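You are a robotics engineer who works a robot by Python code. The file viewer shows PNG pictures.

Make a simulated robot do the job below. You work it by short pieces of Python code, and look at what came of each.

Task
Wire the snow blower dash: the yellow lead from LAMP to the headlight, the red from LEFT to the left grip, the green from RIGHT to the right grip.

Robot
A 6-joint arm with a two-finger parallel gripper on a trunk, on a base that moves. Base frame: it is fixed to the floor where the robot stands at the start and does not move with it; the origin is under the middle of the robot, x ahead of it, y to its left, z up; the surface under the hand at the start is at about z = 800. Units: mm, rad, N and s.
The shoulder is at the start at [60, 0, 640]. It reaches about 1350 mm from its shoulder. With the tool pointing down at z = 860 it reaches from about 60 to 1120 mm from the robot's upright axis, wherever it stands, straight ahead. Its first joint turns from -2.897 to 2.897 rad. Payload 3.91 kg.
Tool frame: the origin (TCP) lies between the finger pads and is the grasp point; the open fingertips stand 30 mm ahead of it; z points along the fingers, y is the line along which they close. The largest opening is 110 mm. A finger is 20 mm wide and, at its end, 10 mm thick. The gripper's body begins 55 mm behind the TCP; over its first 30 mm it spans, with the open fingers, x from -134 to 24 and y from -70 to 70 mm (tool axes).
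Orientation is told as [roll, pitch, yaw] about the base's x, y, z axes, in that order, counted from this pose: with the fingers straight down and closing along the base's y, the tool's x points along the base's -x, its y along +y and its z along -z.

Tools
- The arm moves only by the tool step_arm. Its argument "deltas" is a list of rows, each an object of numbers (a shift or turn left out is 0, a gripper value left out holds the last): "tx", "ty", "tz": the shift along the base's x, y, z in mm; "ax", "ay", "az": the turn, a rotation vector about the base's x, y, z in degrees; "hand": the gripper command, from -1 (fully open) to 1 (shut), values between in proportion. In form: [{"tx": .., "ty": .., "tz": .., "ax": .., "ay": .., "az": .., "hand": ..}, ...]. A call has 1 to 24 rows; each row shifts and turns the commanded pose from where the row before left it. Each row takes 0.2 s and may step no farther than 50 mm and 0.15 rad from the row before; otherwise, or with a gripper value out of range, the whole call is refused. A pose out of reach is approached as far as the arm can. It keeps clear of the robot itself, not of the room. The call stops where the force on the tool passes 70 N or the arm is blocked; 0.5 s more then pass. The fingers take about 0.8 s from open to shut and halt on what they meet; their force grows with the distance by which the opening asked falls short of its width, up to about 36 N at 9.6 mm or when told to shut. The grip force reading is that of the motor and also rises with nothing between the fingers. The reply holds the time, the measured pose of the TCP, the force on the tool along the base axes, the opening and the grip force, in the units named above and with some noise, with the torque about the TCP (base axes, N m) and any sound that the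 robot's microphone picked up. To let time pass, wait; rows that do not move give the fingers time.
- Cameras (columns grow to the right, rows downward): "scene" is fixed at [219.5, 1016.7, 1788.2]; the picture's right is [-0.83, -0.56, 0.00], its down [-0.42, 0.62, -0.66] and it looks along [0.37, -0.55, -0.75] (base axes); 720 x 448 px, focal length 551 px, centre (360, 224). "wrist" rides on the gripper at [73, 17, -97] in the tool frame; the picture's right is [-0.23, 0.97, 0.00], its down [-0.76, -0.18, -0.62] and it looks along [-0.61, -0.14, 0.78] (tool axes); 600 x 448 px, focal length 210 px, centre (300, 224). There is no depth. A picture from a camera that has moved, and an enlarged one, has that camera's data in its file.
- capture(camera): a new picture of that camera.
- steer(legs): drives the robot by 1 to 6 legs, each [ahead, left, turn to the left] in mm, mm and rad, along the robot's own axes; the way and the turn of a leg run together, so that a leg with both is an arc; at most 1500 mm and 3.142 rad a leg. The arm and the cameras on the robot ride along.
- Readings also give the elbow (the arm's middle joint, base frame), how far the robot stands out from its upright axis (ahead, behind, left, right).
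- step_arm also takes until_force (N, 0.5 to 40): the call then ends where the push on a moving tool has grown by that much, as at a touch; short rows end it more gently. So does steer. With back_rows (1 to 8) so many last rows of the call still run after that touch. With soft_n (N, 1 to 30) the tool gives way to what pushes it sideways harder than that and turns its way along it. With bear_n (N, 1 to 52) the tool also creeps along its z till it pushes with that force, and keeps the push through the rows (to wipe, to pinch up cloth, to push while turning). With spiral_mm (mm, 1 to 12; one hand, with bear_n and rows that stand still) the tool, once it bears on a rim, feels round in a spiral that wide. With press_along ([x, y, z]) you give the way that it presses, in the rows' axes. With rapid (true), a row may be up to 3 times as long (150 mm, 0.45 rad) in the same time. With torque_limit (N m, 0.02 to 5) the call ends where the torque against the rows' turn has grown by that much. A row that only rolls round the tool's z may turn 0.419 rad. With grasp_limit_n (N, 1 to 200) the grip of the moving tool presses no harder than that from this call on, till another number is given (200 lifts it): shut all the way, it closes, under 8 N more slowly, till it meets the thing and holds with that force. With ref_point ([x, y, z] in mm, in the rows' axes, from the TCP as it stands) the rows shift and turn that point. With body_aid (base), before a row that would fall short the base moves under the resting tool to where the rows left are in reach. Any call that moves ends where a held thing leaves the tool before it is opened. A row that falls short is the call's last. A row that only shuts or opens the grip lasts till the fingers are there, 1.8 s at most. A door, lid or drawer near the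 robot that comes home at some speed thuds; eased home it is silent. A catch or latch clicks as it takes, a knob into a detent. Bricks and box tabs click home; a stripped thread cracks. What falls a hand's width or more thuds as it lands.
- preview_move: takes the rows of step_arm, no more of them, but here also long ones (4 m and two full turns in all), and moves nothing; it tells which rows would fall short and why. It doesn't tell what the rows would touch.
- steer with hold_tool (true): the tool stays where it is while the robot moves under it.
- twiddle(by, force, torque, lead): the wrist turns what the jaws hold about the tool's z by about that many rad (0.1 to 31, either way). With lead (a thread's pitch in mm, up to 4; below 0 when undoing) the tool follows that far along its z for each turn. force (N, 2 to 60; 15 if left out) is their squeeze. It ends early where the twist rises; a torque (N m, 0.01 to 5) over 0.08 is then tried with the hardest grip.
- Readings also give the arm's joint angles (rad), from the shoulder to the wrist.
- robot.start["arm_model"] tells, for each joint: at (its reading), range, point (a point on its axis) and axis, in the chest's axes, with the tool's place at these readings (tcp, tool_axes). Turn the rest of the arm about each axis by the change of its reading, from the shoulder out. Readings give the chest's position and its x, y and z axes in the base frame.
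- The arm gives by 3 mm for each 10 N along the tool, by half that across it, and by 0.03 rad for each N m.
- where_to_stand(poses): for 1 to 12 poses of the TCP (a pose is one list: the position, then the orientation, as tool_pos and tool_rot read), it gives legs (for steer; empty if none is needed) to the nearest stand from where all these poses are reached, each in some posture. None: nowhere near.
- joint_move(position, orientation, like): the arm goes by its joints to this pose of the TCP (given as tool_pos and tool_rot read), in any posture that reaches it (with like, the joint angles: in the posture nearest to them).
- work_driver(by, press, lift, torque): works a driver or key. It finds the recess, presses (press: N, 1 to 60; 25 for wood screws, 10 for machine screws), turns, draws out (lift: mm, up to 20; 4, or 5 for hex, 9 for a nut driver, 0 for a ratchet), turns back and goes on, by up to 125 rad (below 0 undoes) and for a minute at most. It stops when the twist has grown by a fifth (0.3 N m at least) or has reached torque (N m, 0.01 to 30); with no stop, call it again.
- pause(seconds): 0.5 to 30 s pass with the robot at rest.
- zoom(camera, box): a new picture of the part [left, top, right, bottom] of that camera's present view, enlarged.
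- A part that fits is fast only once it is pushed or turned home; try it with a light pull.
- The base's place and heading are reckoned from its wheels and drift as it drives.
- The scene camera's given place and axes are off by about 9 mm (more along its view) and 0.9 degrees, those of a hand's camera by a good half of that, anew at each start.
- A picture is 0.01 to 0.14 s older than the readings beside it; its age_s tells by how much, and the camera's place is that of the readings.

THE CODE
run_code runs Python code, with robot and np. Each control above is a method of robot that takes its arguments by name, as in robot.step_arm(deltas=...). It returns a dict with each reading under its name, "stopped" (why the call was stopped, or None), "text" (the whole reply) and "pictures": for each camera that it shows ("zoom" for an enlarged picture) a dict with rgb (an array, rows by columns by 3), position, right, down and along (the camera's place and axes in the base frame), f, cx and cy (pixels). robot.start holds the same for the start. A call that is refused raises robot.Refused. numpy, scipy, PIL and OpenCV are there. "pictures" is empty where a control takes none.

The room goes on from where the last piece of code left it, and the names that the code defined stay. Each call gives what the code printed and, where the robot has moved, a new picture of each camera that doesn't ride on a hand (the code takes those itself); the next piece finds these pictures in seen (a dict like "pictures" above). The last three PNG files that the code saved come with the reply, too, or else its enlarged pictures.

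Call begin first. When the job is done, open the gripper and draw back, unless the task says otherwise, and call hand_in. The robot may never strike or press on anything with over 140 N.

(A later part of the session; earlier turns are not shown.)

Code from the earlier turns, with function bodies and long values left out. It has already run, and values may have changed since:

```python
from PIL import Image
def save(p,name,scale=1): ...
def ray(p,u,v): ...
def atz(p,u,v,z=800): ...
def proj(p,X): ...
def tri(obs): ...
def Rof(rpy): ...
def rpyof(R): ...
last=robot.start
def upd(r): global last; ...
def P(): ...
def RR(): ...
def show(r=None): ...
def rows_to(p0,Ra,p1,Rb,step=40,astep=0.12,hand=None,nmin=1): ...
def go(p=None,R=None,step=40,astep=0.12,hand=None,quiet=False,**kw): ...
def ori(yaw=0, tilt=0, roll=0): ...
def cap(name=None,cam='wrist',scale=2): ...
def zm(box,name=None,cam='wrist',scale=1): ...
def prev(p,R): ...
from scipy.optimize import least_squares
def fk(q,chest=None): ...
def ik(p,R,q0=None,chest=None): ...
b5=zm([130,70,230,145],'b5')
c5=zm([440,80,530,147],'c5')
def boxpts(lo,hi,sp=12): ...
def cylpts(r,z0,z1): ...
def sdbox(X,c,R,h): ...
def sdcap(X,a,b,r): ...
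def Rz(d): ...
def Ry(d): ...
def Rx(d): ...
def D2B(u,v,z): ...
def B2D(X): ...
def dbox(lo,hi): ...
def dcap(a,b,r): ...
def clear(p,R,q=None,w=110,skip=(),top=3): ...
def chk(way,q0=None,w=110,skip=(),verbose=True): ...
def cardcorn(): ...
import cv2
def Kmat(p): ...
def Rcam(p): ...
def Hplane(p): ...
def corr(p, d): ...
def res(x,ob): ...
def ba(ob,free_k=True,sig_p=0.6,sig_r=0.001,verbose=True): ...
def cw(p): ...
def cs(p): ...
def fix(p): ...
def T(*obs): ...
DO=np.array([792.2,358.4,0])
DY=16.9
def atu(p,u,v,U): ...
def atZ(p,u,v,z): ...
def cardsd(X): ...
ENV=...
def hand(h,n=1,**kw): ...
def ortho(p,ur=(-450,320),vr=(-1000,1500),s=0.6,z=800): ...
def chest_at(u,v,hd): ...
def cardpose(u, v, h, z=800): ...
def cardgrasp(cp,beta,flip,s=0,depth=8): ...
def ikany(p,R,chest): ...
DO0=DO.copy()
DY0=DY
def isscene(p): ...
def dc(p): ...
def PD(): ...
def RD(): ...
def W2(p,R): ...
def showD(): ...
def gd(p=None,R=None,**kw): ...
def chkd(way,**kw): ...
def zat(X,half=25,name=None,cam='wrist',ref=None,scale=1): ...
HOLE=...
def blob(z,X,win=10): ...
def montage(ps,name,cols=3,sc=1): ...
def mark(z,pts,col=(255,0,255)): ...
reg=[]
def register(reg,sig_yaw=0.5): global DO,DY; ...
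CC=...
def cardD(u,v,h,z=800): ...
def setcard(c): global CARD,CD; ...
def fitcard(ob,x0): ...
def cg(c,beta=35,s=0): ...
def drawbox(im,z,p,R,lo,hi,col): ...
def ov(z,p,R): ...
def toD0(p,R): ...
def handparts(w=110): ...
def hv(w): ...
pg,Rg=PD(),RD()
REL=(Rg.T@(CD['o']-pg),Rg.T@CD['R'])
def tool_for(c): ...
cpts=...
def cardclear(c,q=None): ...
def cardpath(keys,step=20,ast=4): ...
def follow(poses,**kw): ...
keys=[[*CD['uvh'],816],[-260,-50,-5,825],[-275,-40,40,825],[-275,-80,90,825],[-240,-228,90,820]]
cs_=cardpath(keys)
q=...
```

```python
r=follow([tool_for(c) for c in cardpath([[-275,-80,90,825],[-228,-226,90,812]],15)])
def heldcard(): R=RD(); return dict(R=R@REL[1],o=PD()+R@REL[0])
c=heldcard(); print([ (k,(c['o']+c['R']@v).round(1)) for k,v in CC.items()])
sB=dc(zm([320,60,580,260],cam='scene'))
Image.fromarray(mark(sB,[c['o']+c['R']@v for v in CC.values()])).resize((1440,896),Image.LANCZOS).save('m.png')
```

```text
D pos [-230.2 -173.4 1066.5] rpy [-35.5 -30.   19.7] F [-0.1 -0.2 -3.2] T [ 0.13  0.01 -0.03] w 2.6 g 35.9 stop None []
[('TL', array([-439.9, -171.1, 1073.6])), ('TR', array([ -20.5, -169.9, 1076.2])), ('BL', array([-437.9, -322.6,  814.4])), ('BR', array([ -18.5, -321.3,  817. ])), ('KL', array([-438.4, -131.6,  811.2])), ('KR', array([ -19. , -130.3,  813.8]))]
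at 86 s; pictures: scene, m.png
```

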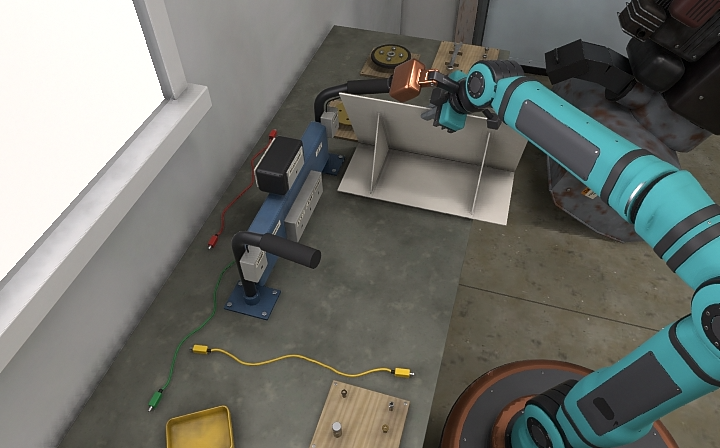

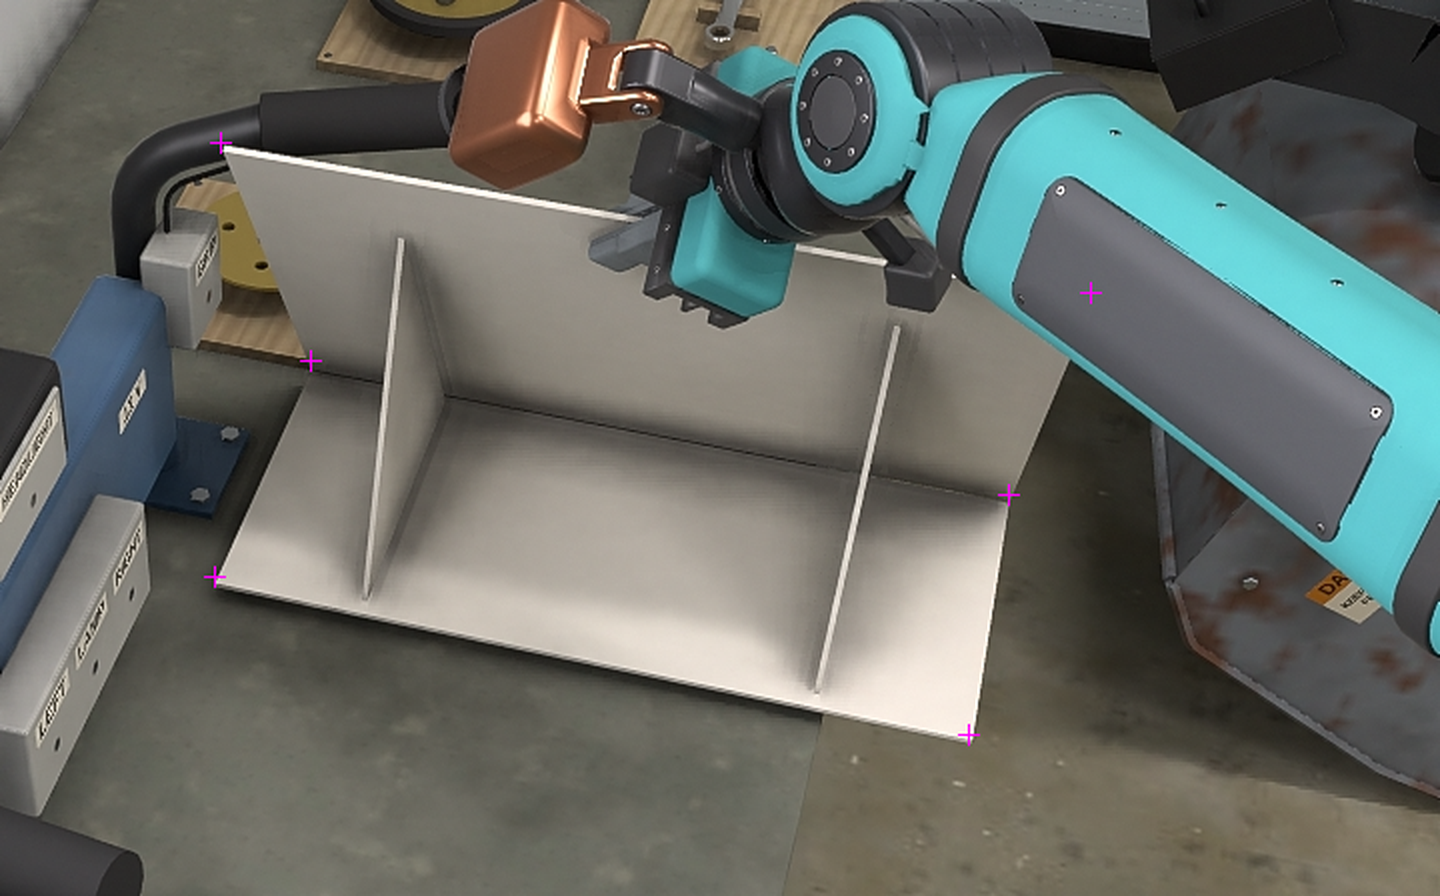

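```python
def stepD(d,n=1,**kw):
    d=Rz(DY)@np.array(d,float)/n; h=kw.pop('hand',None)
    row=dict(tx=float(d[0]),ty=float(d[1]),tz=float(d[2]))
    if h is not None: row['hand']=h
    r=upd(robot.step_arm(deltas=[dict(row) for _ in range(n)],**kw)); showD(); return r
r=stepD([0,0,-16],10,until_force=3)
upd(robot.pause(seconds=0.8)); showD()
```

```text
D pos [-228.6 -171.3 1055.5] rpy [-35.2 -29.8  19.5] F [ 0.  -0.3 -2.7] T [0.13 0.05 0.02] w 2.6 g 35.8 stop stopped in row 9: the force on the tool changed by as much as was asked; the commanded pose now lies on the row's line, as far along as the tool got []
D pos [-228.6 -171.3 1055.6] rpy [-35.3 -29.7  19.6] F [ 0.5  0.8 -3. ] T [ 0.12  0.14 -0.03] w 2.6 g 36.1 stop None []
at 89 s; pictures: scene
```

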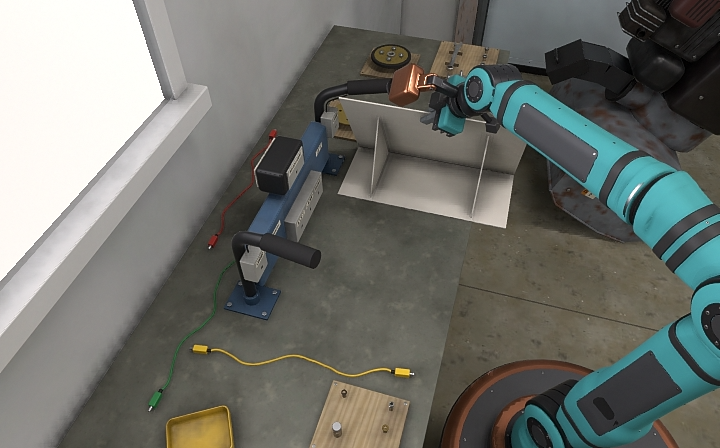

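```python
r=stepD([0,0,-1.2],2); upd(robot.pause(seconds=0.8)); showD()
r=upd(robot.step_arm(deltas=[dict(hand=hv(w)) for w in (5,10,20,35,45,45)])); showD()
c=heldcard(); zt=RD()[:,2]
gd(PD()-zt*70,step=15)
sB=dc(zm([320,60,580,260],cam='scene'))
cc=cardD(-228,-225,90)
Image.fromarray(mark(sB,[cc['o']+cc['R']@v for v in CC.values()])).resize((1440,896),Image.LANCZOS).save('m.png')
```

```text
D pos [-229.5 -172.3 1055.5] rpy [-35.3 -29.7  19.6] F [ 0.1 -0.2  1.9] T [ 0.04 -0.18  0.19] w 2.6 g 36.3 stop None []
D pos [-229.3 -171.8 1055.5] rpy [-35.3 -29.9  19.6] F [ 0.9 -0.9  3.4] T [ 0.15 -0.29  0.3 ] w 2.6 g 36.1 stop None []
D pos [-229.8 -171.4 1055.4] rpy [-35.6 -29.8  19.7] F [-0.3  0.1  0.2] T [-0.    0.05  0.  ] w 45.7 g 0.0 stop None []
D pos [-270.1 -144.  1104.1] rpy [-35.6 -29.8  19.7] F [-0.  -0.1  0.4] T [-0.01  0.    0.  ] w 45.7 g 0.0 stop None []
at 95 s; pictures: scene, m.png
```

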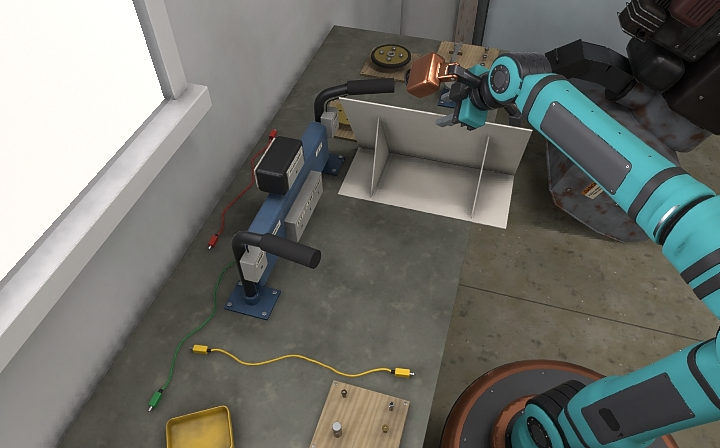

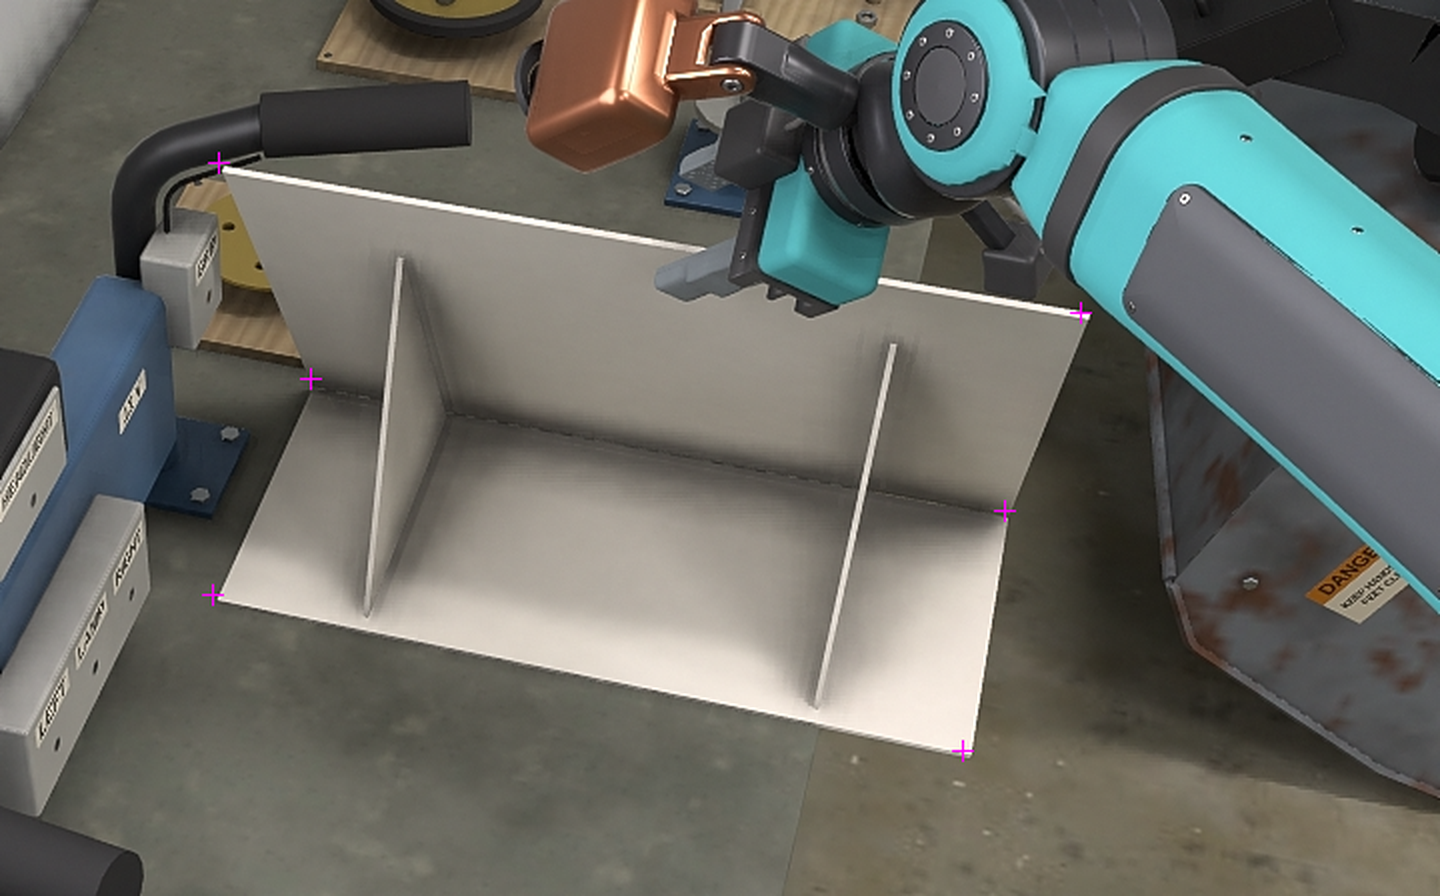

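```python
setcard(fitcard([(sB,'KR',219/2,600/2),(sB,'KL',971/2,755/2),(sB,'TR',223/2,166/2),(sB,'TL',1089/2,313/2)],[-228,-225,90]))
def holes(keys,name=None,half=22,win=8):
    upd(robot.pause(seconds=0.5)); f=dc(cap(name)); out=[];ims=[]
    for k in keys:
        z=zat(HOLE[k],half,ref=f); b=blob(z,HOLE[k],win); out.append((k,z,b)); ims.append(mark(z,[HOLE[k]]+([b[:2]] if b else [])))
    return out,ims
way=[([-250,-20,1130],ori(5,35)),([-150,60,1000],ori(0,30)),([-100,10,930],ori(0,42)),([-130,130,950],ori(15,40))]
q,W,E,Cc=chkd(way,w=45)
if Cc>10 and W>0.1:
    gd(*way[0]); gd(*way[1]); ra,ia=holes(['HEAD','LAMP','LEFT','RIGHT','GL'],'f')
    gd(*way[2]); rb,ib=holes(['LAMP','LEFT','RIGHT'],'f2')
    gd(*way[3]); rc,ic=holes(['LAMP','LEFT','RIGHT','GL'])
    montage(ia+ib+ic,'m',4,0.7)
    print([(k,None if b is None else np.round(b,1)) for k,z,b in ra+rb+rc])
```

```text
card [-231.34 -223.52   90.23] res [-0.4 -0.7 -0.1 -0.9  0.4  0.9  0.1  0.9]
   [ 557.  271. 1130.] q [ 0.46 -0.36  0.    1.85  0.47  1.24 -0.91] margin 0.64 err 0 clear [(28, 'fing', 'card'), (82, 'cam', 'card'), (90, 'body', 'card')]
   [ 629.  377. 1000.] q [ 0.11 -0.28  0.    2.02  0.25  0.93 -0.51] margin 0.54 err 0 clear [(121, 'body', 'card'), (128, 'fing', 'card'), (166, 'flange', 'card')]
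   [691. 344. 930.] q [ 0.2  -0.19  0.    2.12  0.58  0.62 -0.87] margin 0.44 err 0 clear [(68, 'copper', 'lamp'), (73, 'fing', 'jbox'), (84, 'body', 'card')]
   [628. 450. 950.] q [ 0.04 -0.3   0.    2.16  0.56  0.75 -0.91] margin 0.4 err 0 clear [(58, 'copper', 'barl'), (86, 'body', 'barl'), (101, 'fing', 'jbox')]
D pos [-248.1  -18.9 1132. ] rpy [  0.2 -34.8   4.5] F [ 0.3 -0.2 -0.2] T [ 0.01  0.03 -0.02] w 45.7 g 0.0 stop None []
D pos [-150.1   59.8  997.3] rpy [  0.3 -30.3   0.2] F [ 0.2 -0.2 -0.2] T [0.02 0.04 0.02] w 45.7 g 0.0 stop None []
D pos [-101.8    8.6  930.2] rpy [ -0.2 -41.9  -0.4] F [ 0.3 -0.1 -0.8] T [0.02 0.02 0.  ] w 45.7 g 0.1 stop None []
D pos [-127.6  127.8  950.2] rpy [  0.1 -40.   15.3] F [0.3 0.9 0.1] T [-0.02  0.02 -0.03] w 45.7 g 0.1 stop None []
[('HEAD', array([306.4, 222.5,   6.4])), ('LAMP', array([303.6, 244.6,   5.9])), ('LEFT', array([310.3, 245. ,   6. ])), ('RIGHT', array([305.3, 239.3,   5.8])), ('GL', array([284.1, 244.4,   6.5])), ('LAMP', array([301.7, 227.1,   6.3])), ('LEFT', array([308.7, 216.7,   4.8])), ('RIGHT', None), ('LAMP', array([306.2, 236.8,   6.5])), ('LEFT', array([312.2, 233. ,   6.4])), ('RIGHT', array([313.8, 245. ,   6.6])), ('GL', None)]
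at 102 s; pictures: scene, f.png, f2.png, m.png
```

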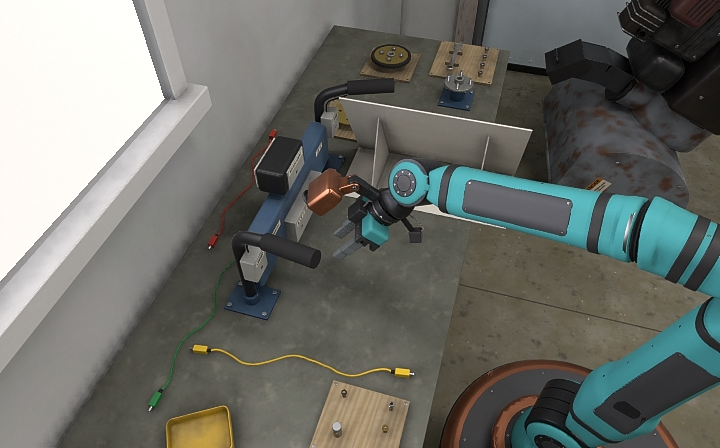

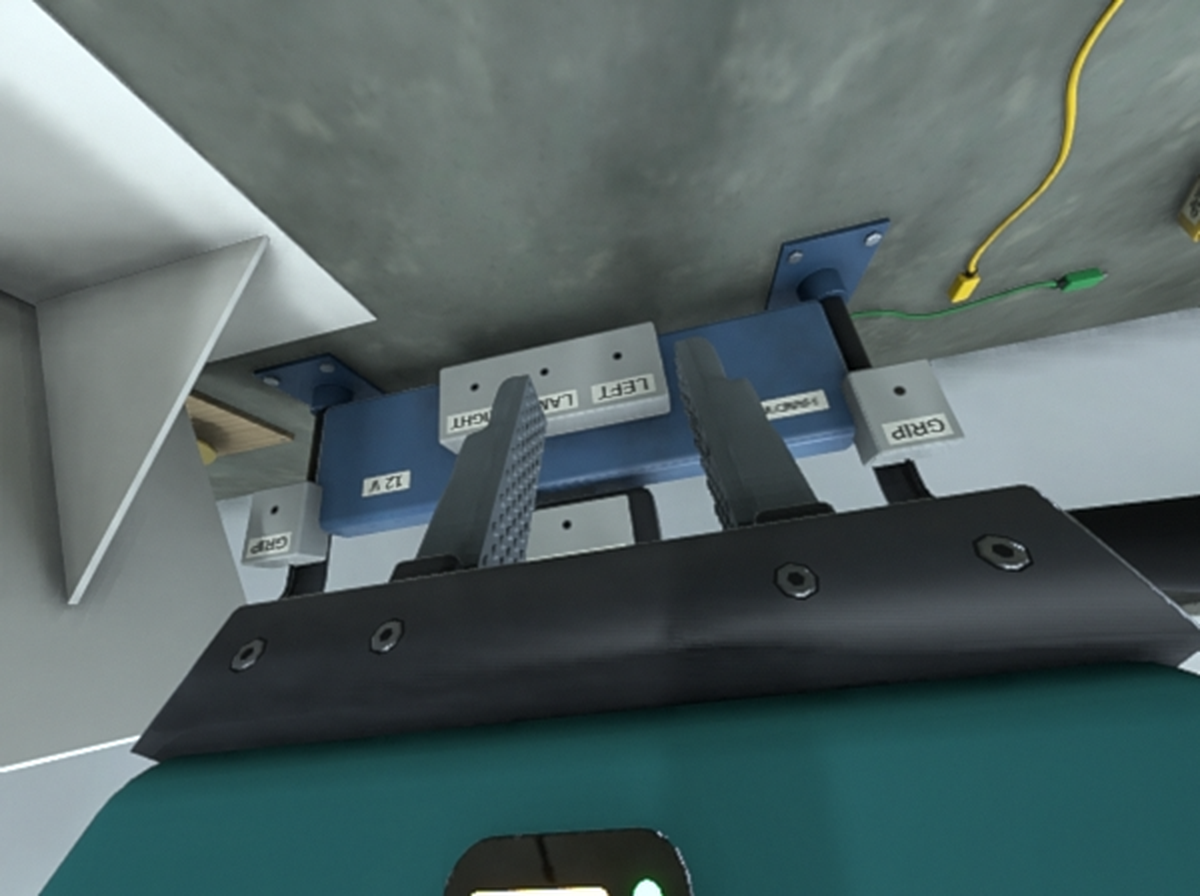

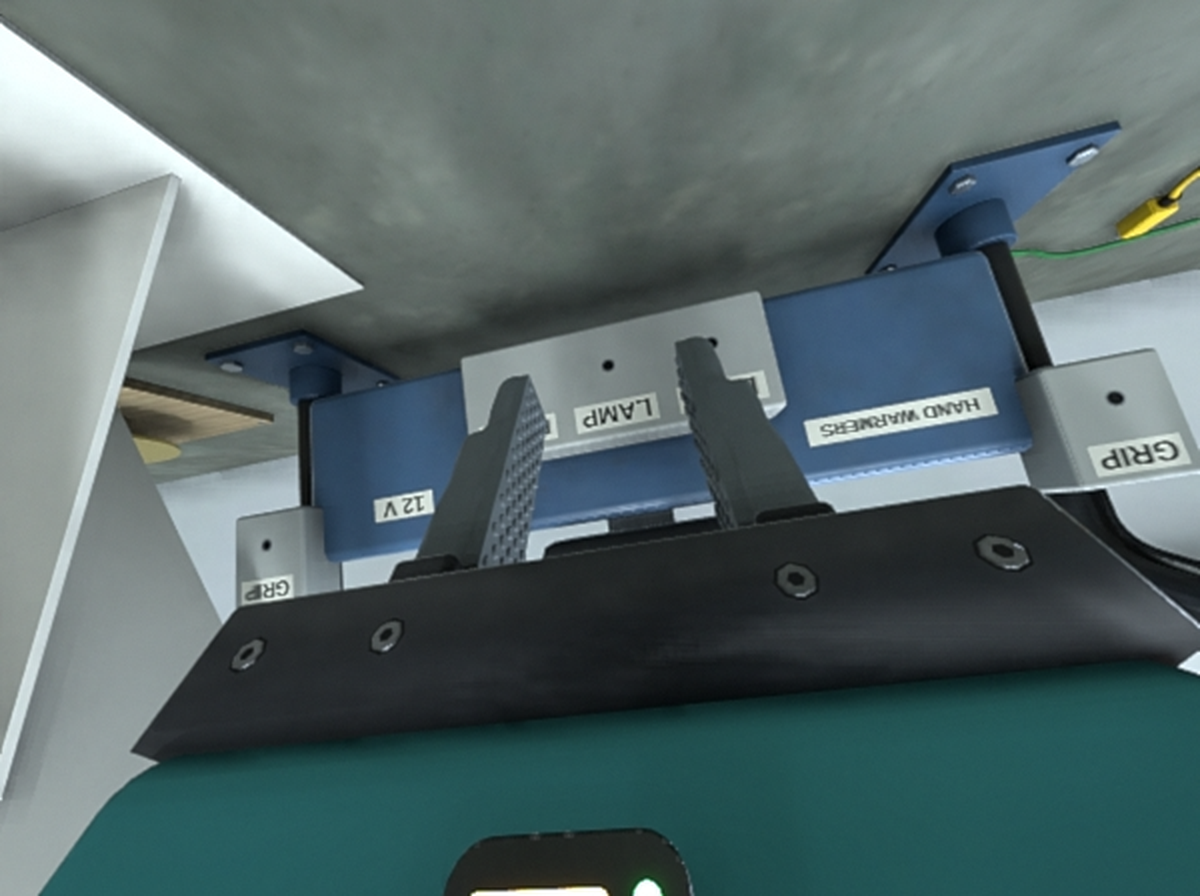

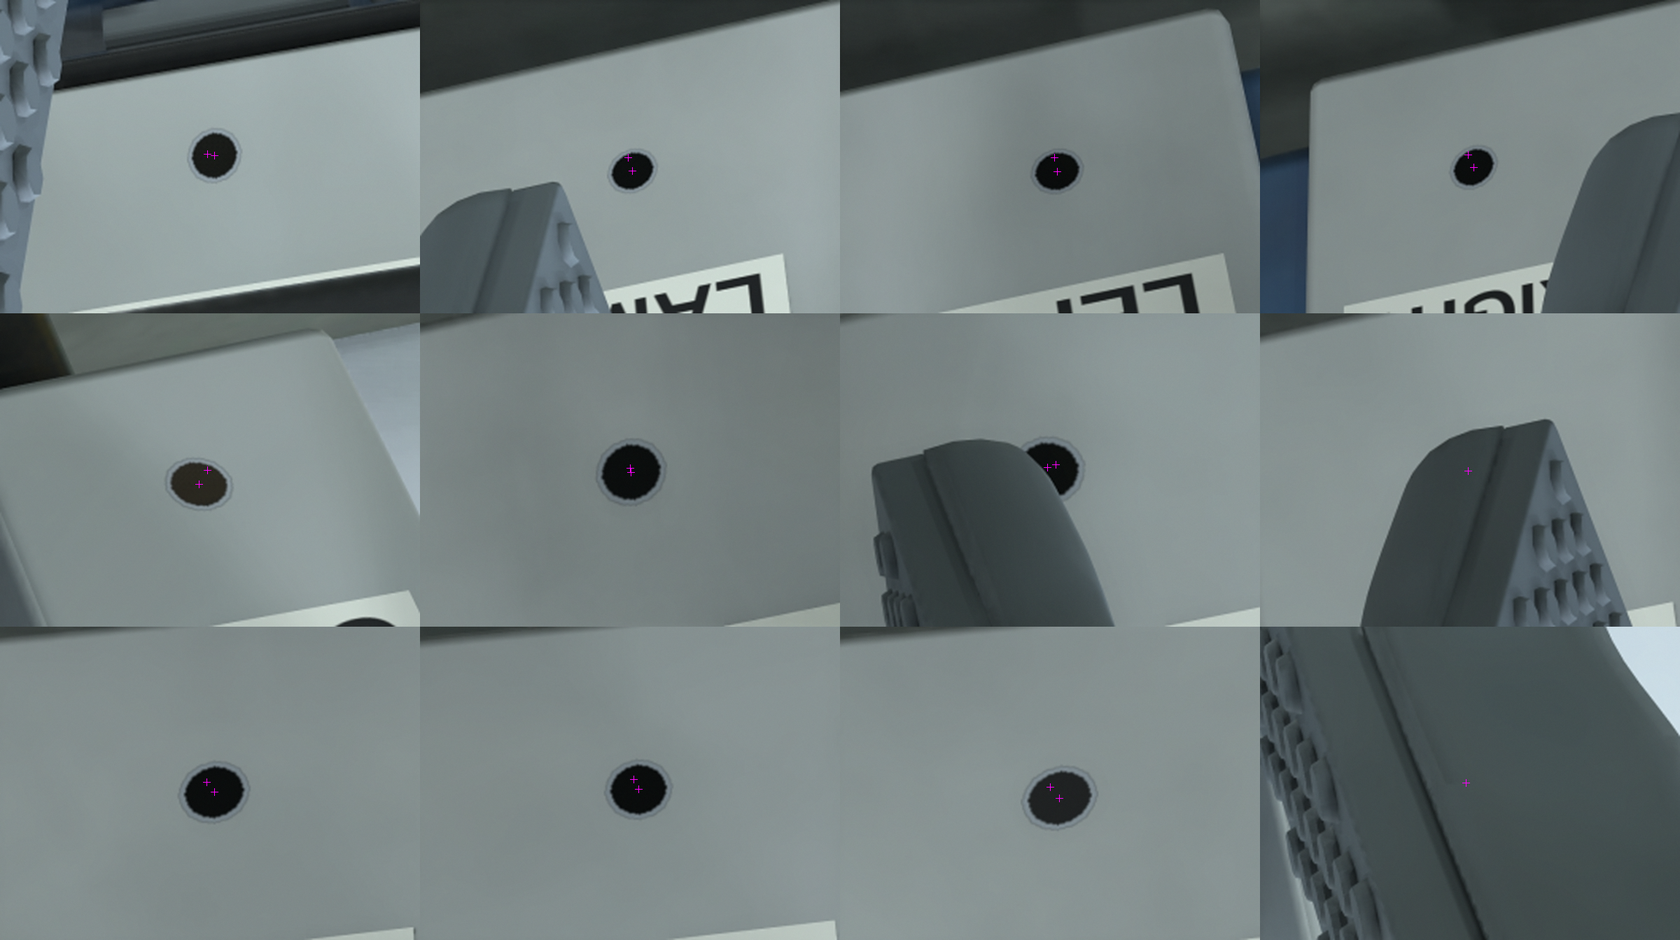

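```python
register(reg+ra+rb[:1]+rc)
for k in ('LAMP','LEFT','RIGHT','HEAD','GL'):
    o=[(dc(z['raw']),b[0],b[1]) for kk,z,b in reg+ra+rb[:1]+rc if kk==k and b is not None]
    print(k,tri(o))
way=[([-230,200,980],ori(10,35)),([-230,375,960],ori(0,30)),([-20,375,930],ori(0,25)),([60,372,880],ori(0,25))]
q,W,E,Cc=chkd(way,w=45)
```

```text
reg [792.31 363.95  17.24] change [2.26 0.38 0.24] res mm [ 0.2  2.2  0.7  1.2 -0.6  0.2 -0.3 -0.8 -0.4 -0.9 -0.  -0.8  0.3 -1.5
 -0.1  0.4 -0.1 -0.4 -0.4 -0.4  0.6 -0.5  0.3]
LAMP (array([  1.22,  -0.22, 866.99]), [0.38, 0.59, 0.35])
LEFT (array([  1.63,  55.04, 867.16]), [0.16, 0.16])
RIGHT (array([  0.37, -55.41, 867.67]), [0.24, 0.24])
HEAD (array([ 18.79,   1.59, 979.23]), [0.19, 0.19])
GL (array([ 10.16, 227.23, 931.83]), [0.71, 0.71])
   [513. 487. 980.] q [-0.13 -0.5   0.    2.22  0.26  0.86 -0.46] margin 0.35 err 0 clear [(41, 'copper', 'barl'), (74, 'body', 'barl'), (101, 'fing', 'barl')]
   [462. 654. 960.] q [-0.73 -0.43  0.    2.19 -0.27  0.91  0.54] margin 0.34 err 0 clear [(30, 'copper', 'barl'), (78, 'body', 'barl'), (88, 'fing', 'board')]
   [662. 716. 930.] q [-0.56 -0.04  0.    1.92 -0.15  0.85  0.33] margin 0.4 err 0 clear [(31, 'body', 'barl'), (52, 'wrist', 'barl'), (53, 'flange', 'barl')]
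   [739. 737. 880.] q [-0.53  0.1   0.    1.85 -0.14  0.77  0.3 ] margin 0.66 err 0 clear [(23, 'wrist', 'barl'), (34, 'fore', 'barl'), (59, 'body', 'gl')]
at 102 s; pictures: none, as the robot has not moved
```

```python
way=[([-240,200,970],ori(10,35)),([-240,385,950],ori(0,30)),([-20,385,920],ori(0,25)),([75,380,880],ori(0,20))]
q,W,E,Cc=chkd(way,w=45)
for wv in way: gd(*wv)
upd(robot.pause(seconds=0.5))
f=dc(cap('f')); YB=np.array([103,369,808.]); pa=zat(YB,45,'pa',ref=f,scale=2)
```

```text
[504. 484. 970.] q [-0.12 -0.52  0.    2.25  0.27  0.85 -0.48] margin 0.32 err 0 clear [(39, 'copper', 'barl'), (83, 'body', 'barl'), (112, 'fing', 'barl')]
   [449. 661. 950.] q [-0.77 -0.43  0.    2.22 -0.29  0.9   0.59] margin 0.31 err 0 clear [(33, 'copper', 'barl'), (77, 'fing', 'board'), (90, 'body', 'barl')]
   [659. 726. 920.] q [-0.58 -0.04  0.    1.93 -0.16  0.84  0.36] margin 0.37 err 0 clear [(33, 'wrist', 'barl'), (55, 'body', 'barl'), (59, 'fore', 'barl')]
   [751. 749. 880.] q [-0.53  0.15  0.    1.77 -0.1   0.88  0.27] margin 0.67 err 0 clear [(33, 'wrist', 'barl'), (53, 'fore', 'barl'), (60, 'body', 'barl')]
D pos [-242.3  203.2  968.7] rpy [ -0.4 -35.3  10.3] F [-0.2  0.3  0.5] T [-0.02  0.03  0.01] w 45.7 g 0.1 stop None []
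D pos [-239.3  386.3  950.1] rpy [  0.2 -29.7  -0.1] F [ 1.  -0.3  0.4] T [-0.   -0.01  0.  ] w 45.7 g 0.1 stop None []
D pos [-18.4 386.2 922.3] rpy [ -0.3 -24.8   0.3] F [-0.3  0.1 -0.4] T [ 0.01 -0.   -0.04] w 45.7 g 0.0 stop None []
D pos [ 75.8 376.7 879.4] rpy [  0.2 -20.3  -0.2] F [0.2 1.  0.5] T [-0.03 -0.02 -0.02] w 45.7 g 0.2 stop None []
at 108 s; pictures: scene, f.png, pa.png
```

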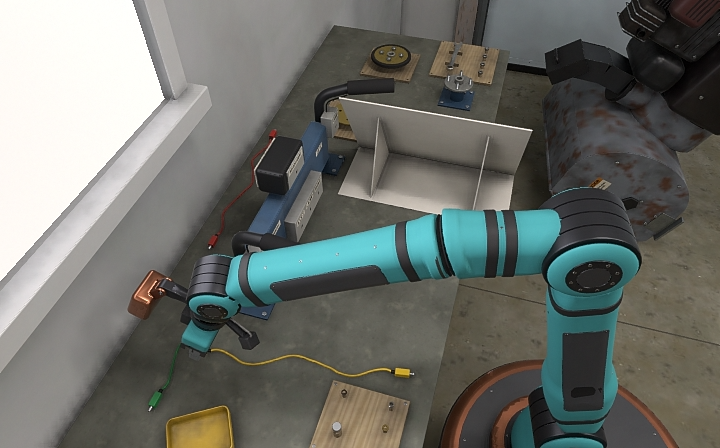

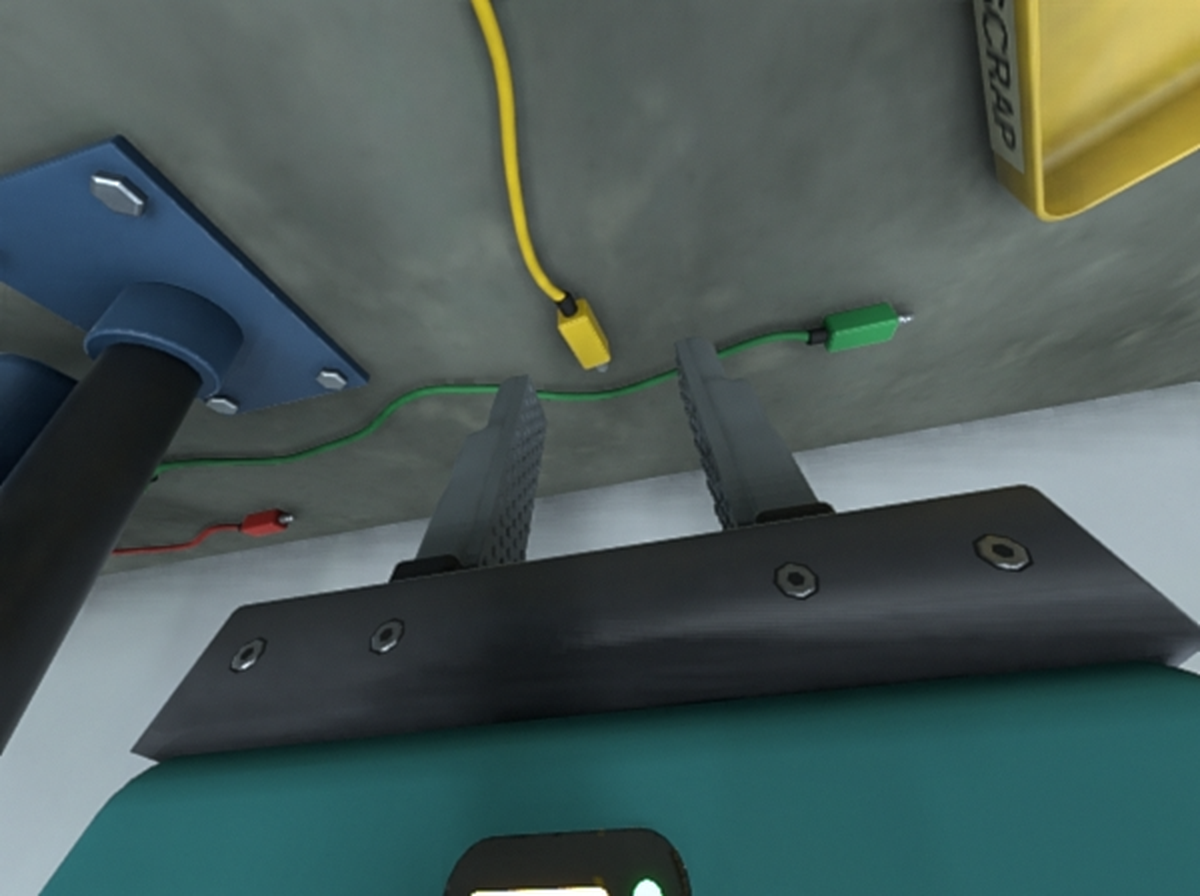

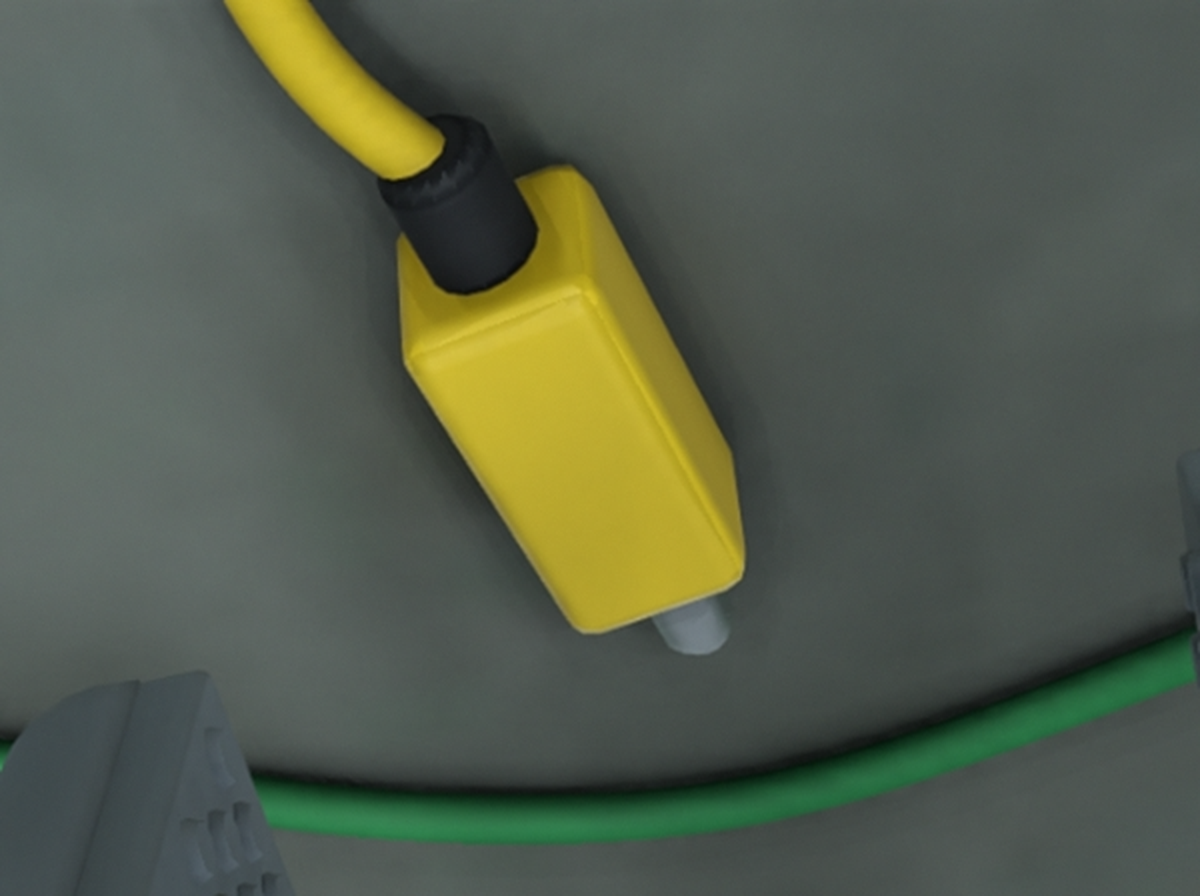

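```python
pg_=zat([134,486,808],40,ref=f)
def dc0(p):
    q=dict(fix(p)); R=Rz(DY0); q['position']=(q['position']-DO0)@R
    for k in('right','down','along'): q[k]=q[k]@R
    q['D']=True; return q
def cmask(z,col):
    hsv=cv2.cvtColor(cv2.GaussianBlur(np.asarray(z['rgb']),(0,0),0.8),cv2.COLOR_RGB2HSV).astype(int); h,s,v=hsv[...,0],hsv[...,1],hsv[...,2]
    m={'y':(h>15)&(h<36)&(s>120)&(v>60),'g':(h>55)&(h<85)&(s>105)&(v>35),'r':((h<10)|(h>170))&(s>105)&(v>35)}[col]
    return m.astype(np.uint8)
def bodycontour(z,col,X):
    m=cmask(z,col); sc=z['f']/((np.array(X)-z['position'])@z['along'])
    k=cv2.getStructuringElement(cv2.MORPH_ELLIPSE,(int(5.2*sc)|1,)*2)
    core=cv2.morphologyEx(m,cv2.MORPH_OPEN,k); n,lab,st,ce=cv2.connectedComponentsWithStats(core)
    if n<2: return None
    uv=proj(z,X); i=1+int(np.argmin(np.linalg.norm(ce[1:]-uv,axis=1)))
    mm=m&cv2.dilate((lab==i).astype(np.uint8),cv2.getStructuringElement(cv2.MORPH_ELLIPSE,(int(3*sc)|1,)*2))
    c=max(cv2.findContours(mm,cv2.RETR_EXTERNAL,cv2.CHAIN_APPROX_NONE)[0],key=len)
    hull=cv2.convexHull(c); pts=c.reshape(-1,2).astype(float)
    keep=np.array([cv2.pointPolygonTest(hull,(float(a),float(b)),True)<0.25*sc+0.5 for a,b in pts])
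    pts=pts[keep]+0.5; return pts[::max(1,len(pts)//120)],sc
SG=np.array([[a,b,c] for a in(-1,1) for b in(-1,1) for c in(-1,1)],float)
def projN(z,X):
    Y=(X-z['position'])@Rcam(z).T; return Y[:,:2]/Y[:,2:]*z['f']+[z['cx'],z['cy']]
def silres(z,pts,sc,c,R,dim,r=1.2):
    uv=projN(z,(SG*(np.array(dim)/2-r))@R.T+c); h=uv[cv2.convexHull(uv.astype(np.float32),returnPoints=False).ravel()]
    a=h;b=np.roll(h,-1,0);e=b-a; t=np.clip(((pts[:,None]-a)*e).sum(-1)/(e*e).sum(-1),0,1)
    d=np.linalg.norm(pts[:,None]-a-t[...,None]*e,axis=-1).min(1)
    cr=e[:,0]*(pts[:,None,1]-a[:,1])-e[:,1]*(pts[:,None,0]-a[:,0]); ins=(cr>0).all(1)|(cr<0).all(1)
    return (np.where(ins,-d,d)+0.5)/sc-r
data=[(pa,'y',[103,369,807],0),(dc0(c5),'y',[103,369,807],0),(dc0(b5),'y',[-294,303,807],1),(pg_,'g',[134,486,807],2)]
cons=[bodycontour(z,c,X) for z,c,X,i in data]
def rs(x):
    return np.concatenate([silres(z,*cn,np.array([x[3+3*i],x[4+3*i],800+x[2]/2]),Rz(x[5+3*i]),x[:3]) for (z,c,X,i),cn in zip(data,cons)])
s=least_squares(rs,[30,14,14,103,369,5,-294,303,185,134,486,90],loss='soft_l1',f_scale=0.3); print(s.x,np.median(np.abs(s.fun)))
def drawplug(z,c,R,dim,pin=12):
    im=np.array(z['rgb']).copy(); drawbox(im,z,c,R,-np.array(dim)/2,np.array(dim)/2,(255,0,255))
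    a,b=projN(z,np.array([c+R[:,0]*dim[0]/2,c+R[:,0]*(dim[0]/2+pin)])); cv2.line(im,tuple(a.astype(int)),tuple(b.astype(int)),(0,255,255),1); return im
x=s.x
montage([drawplug(z,np.array([x[3+3*i],x[4+3*i],800+x[2]/2]),Rz(x[5+3*i]),x[:3]) for z,c,X,i in data],'m',2)
```

```text
[  27.55   13.7    10.98  101.74  369.34    7.47 -293.17  304.82  189.62
  134.19  485.84   89.21] 0.23058103543959163
at 108 s; pictures: m.png
```

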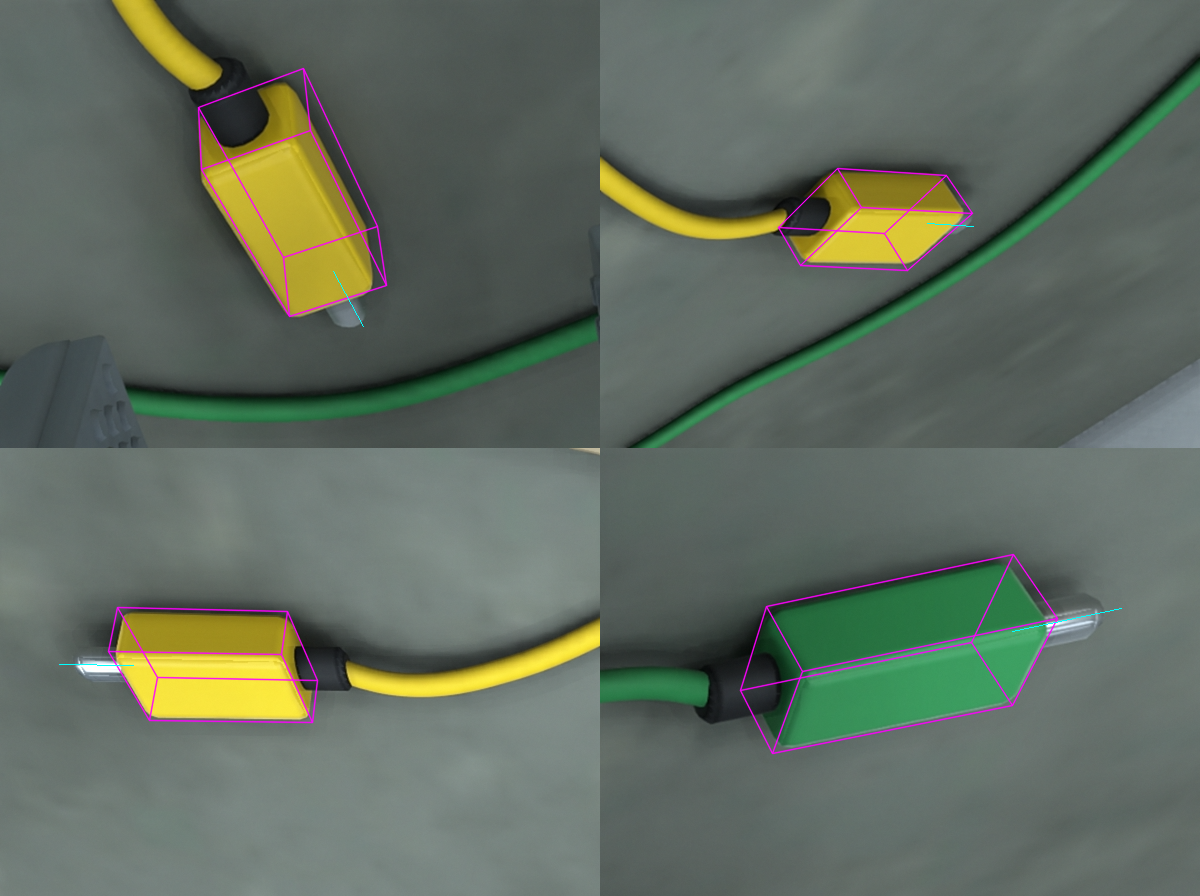

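```python
X0=[[103,369,5],[103,369,5],[-294,303,185],[134,486,90]]
def rs(x):
    return np.concatenate([silres(z,*cn,np.array([x[3+3*j],x[4+3*j],800+x[2]/2]),Rz(x[5+3*j]),x[:3]) for j,((z,c,X,i),cn) in enumerate(zip(data,cons))])
s=least_squares(rs,np.r_[28,13,12,np.ravel(X0)],loss='soft_l1',f_scale=0.2); print(s.x,np.median(np.abs(s.fun)))
DIM=s.x[:3].copy(); YB=s.x[3:6].copy()
def fitplug(z,col,x0,dim=None):
    dim=DIM if dim is None else dim
    cn=bodycontour(z,col,[x0[0],x0[1],806])
    s=least_squares(lambda x: silres(z,*cn,np.array([x[0],x[1],800+dim[2]/2]),Rz(x[2]),dim),x0,loss='soft_l1',f_scale=0.2)
    return s.x,np.median(np.abs(s.fun))
def look(col,x0,half=45,name='m'):
    upd(robot.pause(seconds=0.5)); z=zat([x0[0],x0[1],806],half); x,e=fitplug(z,col,x0); print('plug',x,'fit',round(e,2))
    Image.fromarray(drawplug(z,np.array([x[0],x[1],800+DIM[2]/2]),Rz(x[2]),DIM,10)).save(name+'.png'); return x,z
TH=50
def gpose(x,th=TH,up=0,ahead=20):
    t=np.radians(th); return np.array([x[0],x[1],801.2+10*np.sin(t)+30*np.cos(t)+up])-Rz(x[2])[:,0]*ahead,ori(x[2],th)
way=[gpose(YB,35,40),gpose(YB,TH,22)]
q,W,E,Cc=chkd(way,w=34); chkd([gpose(YB)],q0=q,w=34,skip=(('fing','bench'),))
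if Cc>8:
    gd(*way[0],hand=hv(34),step=20); gd(*way[1],step=15,astep=0.06)
    YB,z=look('y',YB); f=dc(cap('f'))
```

```text
[  27.28   12.82   11.97  101.94  368.31    8.34   99.98  370.07    9.52
 -293.02  305.29  189.27  133.58  485.52   89.4 ] 0.10243720573744564
   [762. 737. 872.] q [-0.49  0.09  0.    1.91 -0.04  0.53  0.07] margin 0.66 err 0 clear [(-7, 'wrist', 'barl'), (0, 'fore', 'barl'), (40, 'body', 'gl')]
   [762. 737. 850.] q [-0.49  0.07  0.    2.05 -0.2   0.15  0.23] margin 0.51 err 0.1 clear [(-9, 'wrist', 'barl'), (-5, 'fore', 'barl'), (35, 'fing', 'bench')]
   [762. 737. 828.] q [-0.49  0.09  0.    2.08 -0.28  0.11  0.3 ] margin 0.49 err 0 clear [(5, 'fore', 'barl'), (11, 'wrist', 'barl'), (29, 'cam', 'bench')]
at 108 s; pictures: none, as the robot has not moved
```

```python
def armD():
    tp,tR,pts,axs=fk(last['joint angles']); off=P()-tp
    return B2D(pts+off),axs@Rz(DY)
def ring(im,z,c,ax,r,col):
    a=np.cross(ax,[0.3,0.2,1]);a/=np.linalg.norm(a);b=np.cross(ax,a);t=np.linspace(0,2*np.pi,40)
    cv2.polylines(im,[projN(z,c+r*(np.outer(np.cos(t),a)+np.outer(np.sin(t),b))).astype(np.int32)],True,col,1,cv2.LINE_AA)
pts,axs=armD(); print(pts)
sB=dc(zm([150,220,400,375],cam='scene')); im=np.array(sB['rgb']).copy()
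for s_ in(-45,0,45): ring(im,sB,pts[5]+axs[5]*s_,axs[5],45,(255,255,0))
for s_ in(60,120,200,280): ring(im,sB,pts[5]-axs[4]*s_,axs[4],40,(255,0,255))
ring(im,sB,np.array([-121.6,267,1050]),np.array([-0.97,0.2,0.12]),17,(255,0,0))
Image.fromarray(im).resize((1440,896),Image.LANCZOS).save('m.png')
```

```text
[[-638.64  234.47  485.98]
 [-638.65  234.4   635.98]
 [-614.39  239.62  812.07]
 [-513.07  261.69 1216.57]
 [-337.05  300.58 1199.34]
 [   3.9   375.92 1070.74]
 [  28.56  376.25 1005.23]]
at 108 s; pictures: m.png
```

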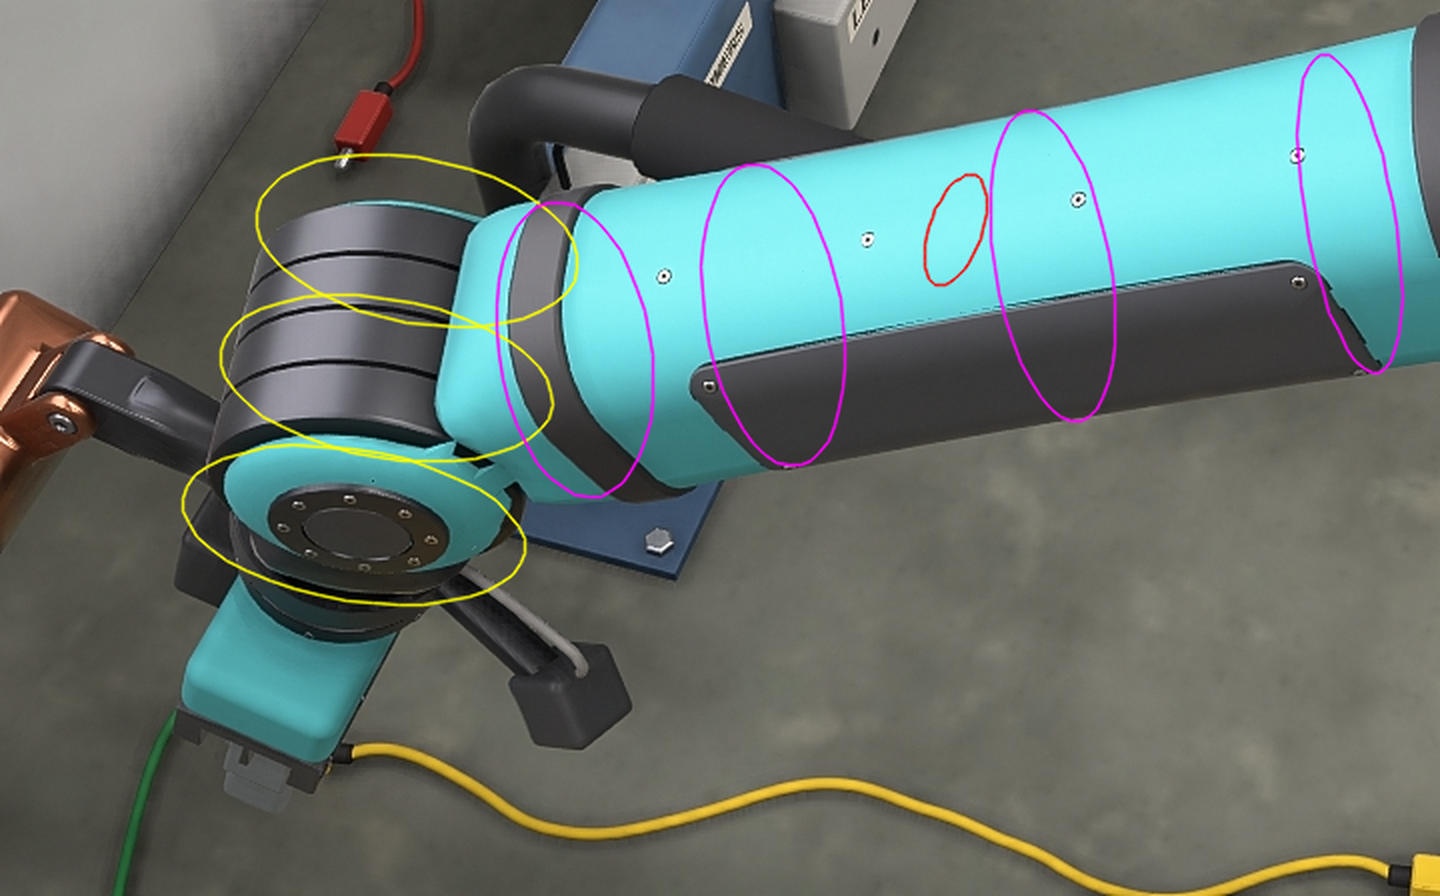

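```python
def clear(p,R,q=None,w=110,skip=(),top=3):
    out=[]
    parts={k:v@R.T+np.array(p) for k,v in handparts(w).items()}
    rad={}
    if q is not None:
        _,_,pts,axs=fk(q)
        parts['wrist']=np.array([pts[5]+axs[5]*s for s in(-10,0,10)]); rad['wrist']=52
        parts['fore']=np.linspace(pts[4],pts[5],16); rad['fore']=46
        parts['upper']=np.vstack([np.linspace(pts[1],pts[3],10),np.linspace(pts[3],pts[4],4)]); rad['upper']=75
    for k,X in parts.items():
        for e,f in ENV.items():
            if (k,e) in skip or e in skip: continue
            out.append((round(float(f(X).min()-rad.get(k,0))),k,e))
    out.sort(); return out[:top]
DIM=np.array([27.5,12.7,12.0])
Yg=np.array([YB[0],YB[1],2.0])
way=[gpose(Yg,35,35),gpose(Yg,TH,20)]
q,W,E,Cc=chkd(way,w=34); chkd([gpose(Yg)],q0=q,w=34,skip=(('fing','bench'),))
if Cc>8:
    gd(*way[0],hand=hv(34),step=20); gd(*way[1],step=15,astep=0.06)
    YB,z=look('y',YB); f=dc(cap('f')); print(last['joint angles'])
```

```text
[762. 739. 867.] q [-0.51  0.1   0.    1.91 -0.2   0.54  0.31] margin 0.65 err 0 clear [(21, 'fore', 'barl'), (32, 'wrist', 'barl'), (36, 'fing', 'bench')]
   [762. 739. 848.] q [-0.52  0.07  0.    2.05 -0.75  0.21  0.86] margin 0.52 err 0 clear [(19, 'fore', 'barl'), (31, 'fing', 'bench'), (32, 'wrist', 'barl')]
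   [762. 739. 828.] q [-0.52  0.09  0.    2.07 -0.89  0.18  1.  ] margin 0.49 err 0 clear [(18, 'cam', 'bench'), (32, 'fore', 'barl'), (38, 'body', 'tray')]
D pos [ 80.5 370.8 867.1] rpy [  0.2 -35.1   2. ] F [-0.2  0.2  0.5] T [ 0.04 -0.01  0.  ] w 34.5 g 0.0 stop None []
D pos [ 82.3 366.  847.3] rpy [  0.1 -49.6   2. ] F [-0.1 -0.1  0.8] T [0.02 0.03 0.02] w 34.5 g 0.2 stop None []
plug [ 99.63 368.5    7.24] fit 0.1
[-0.524, 0.068, 0.0, 2.051, -0.712, 0.215, 0.82]
at 112 s; pictures: scene, m.png, f.png
```

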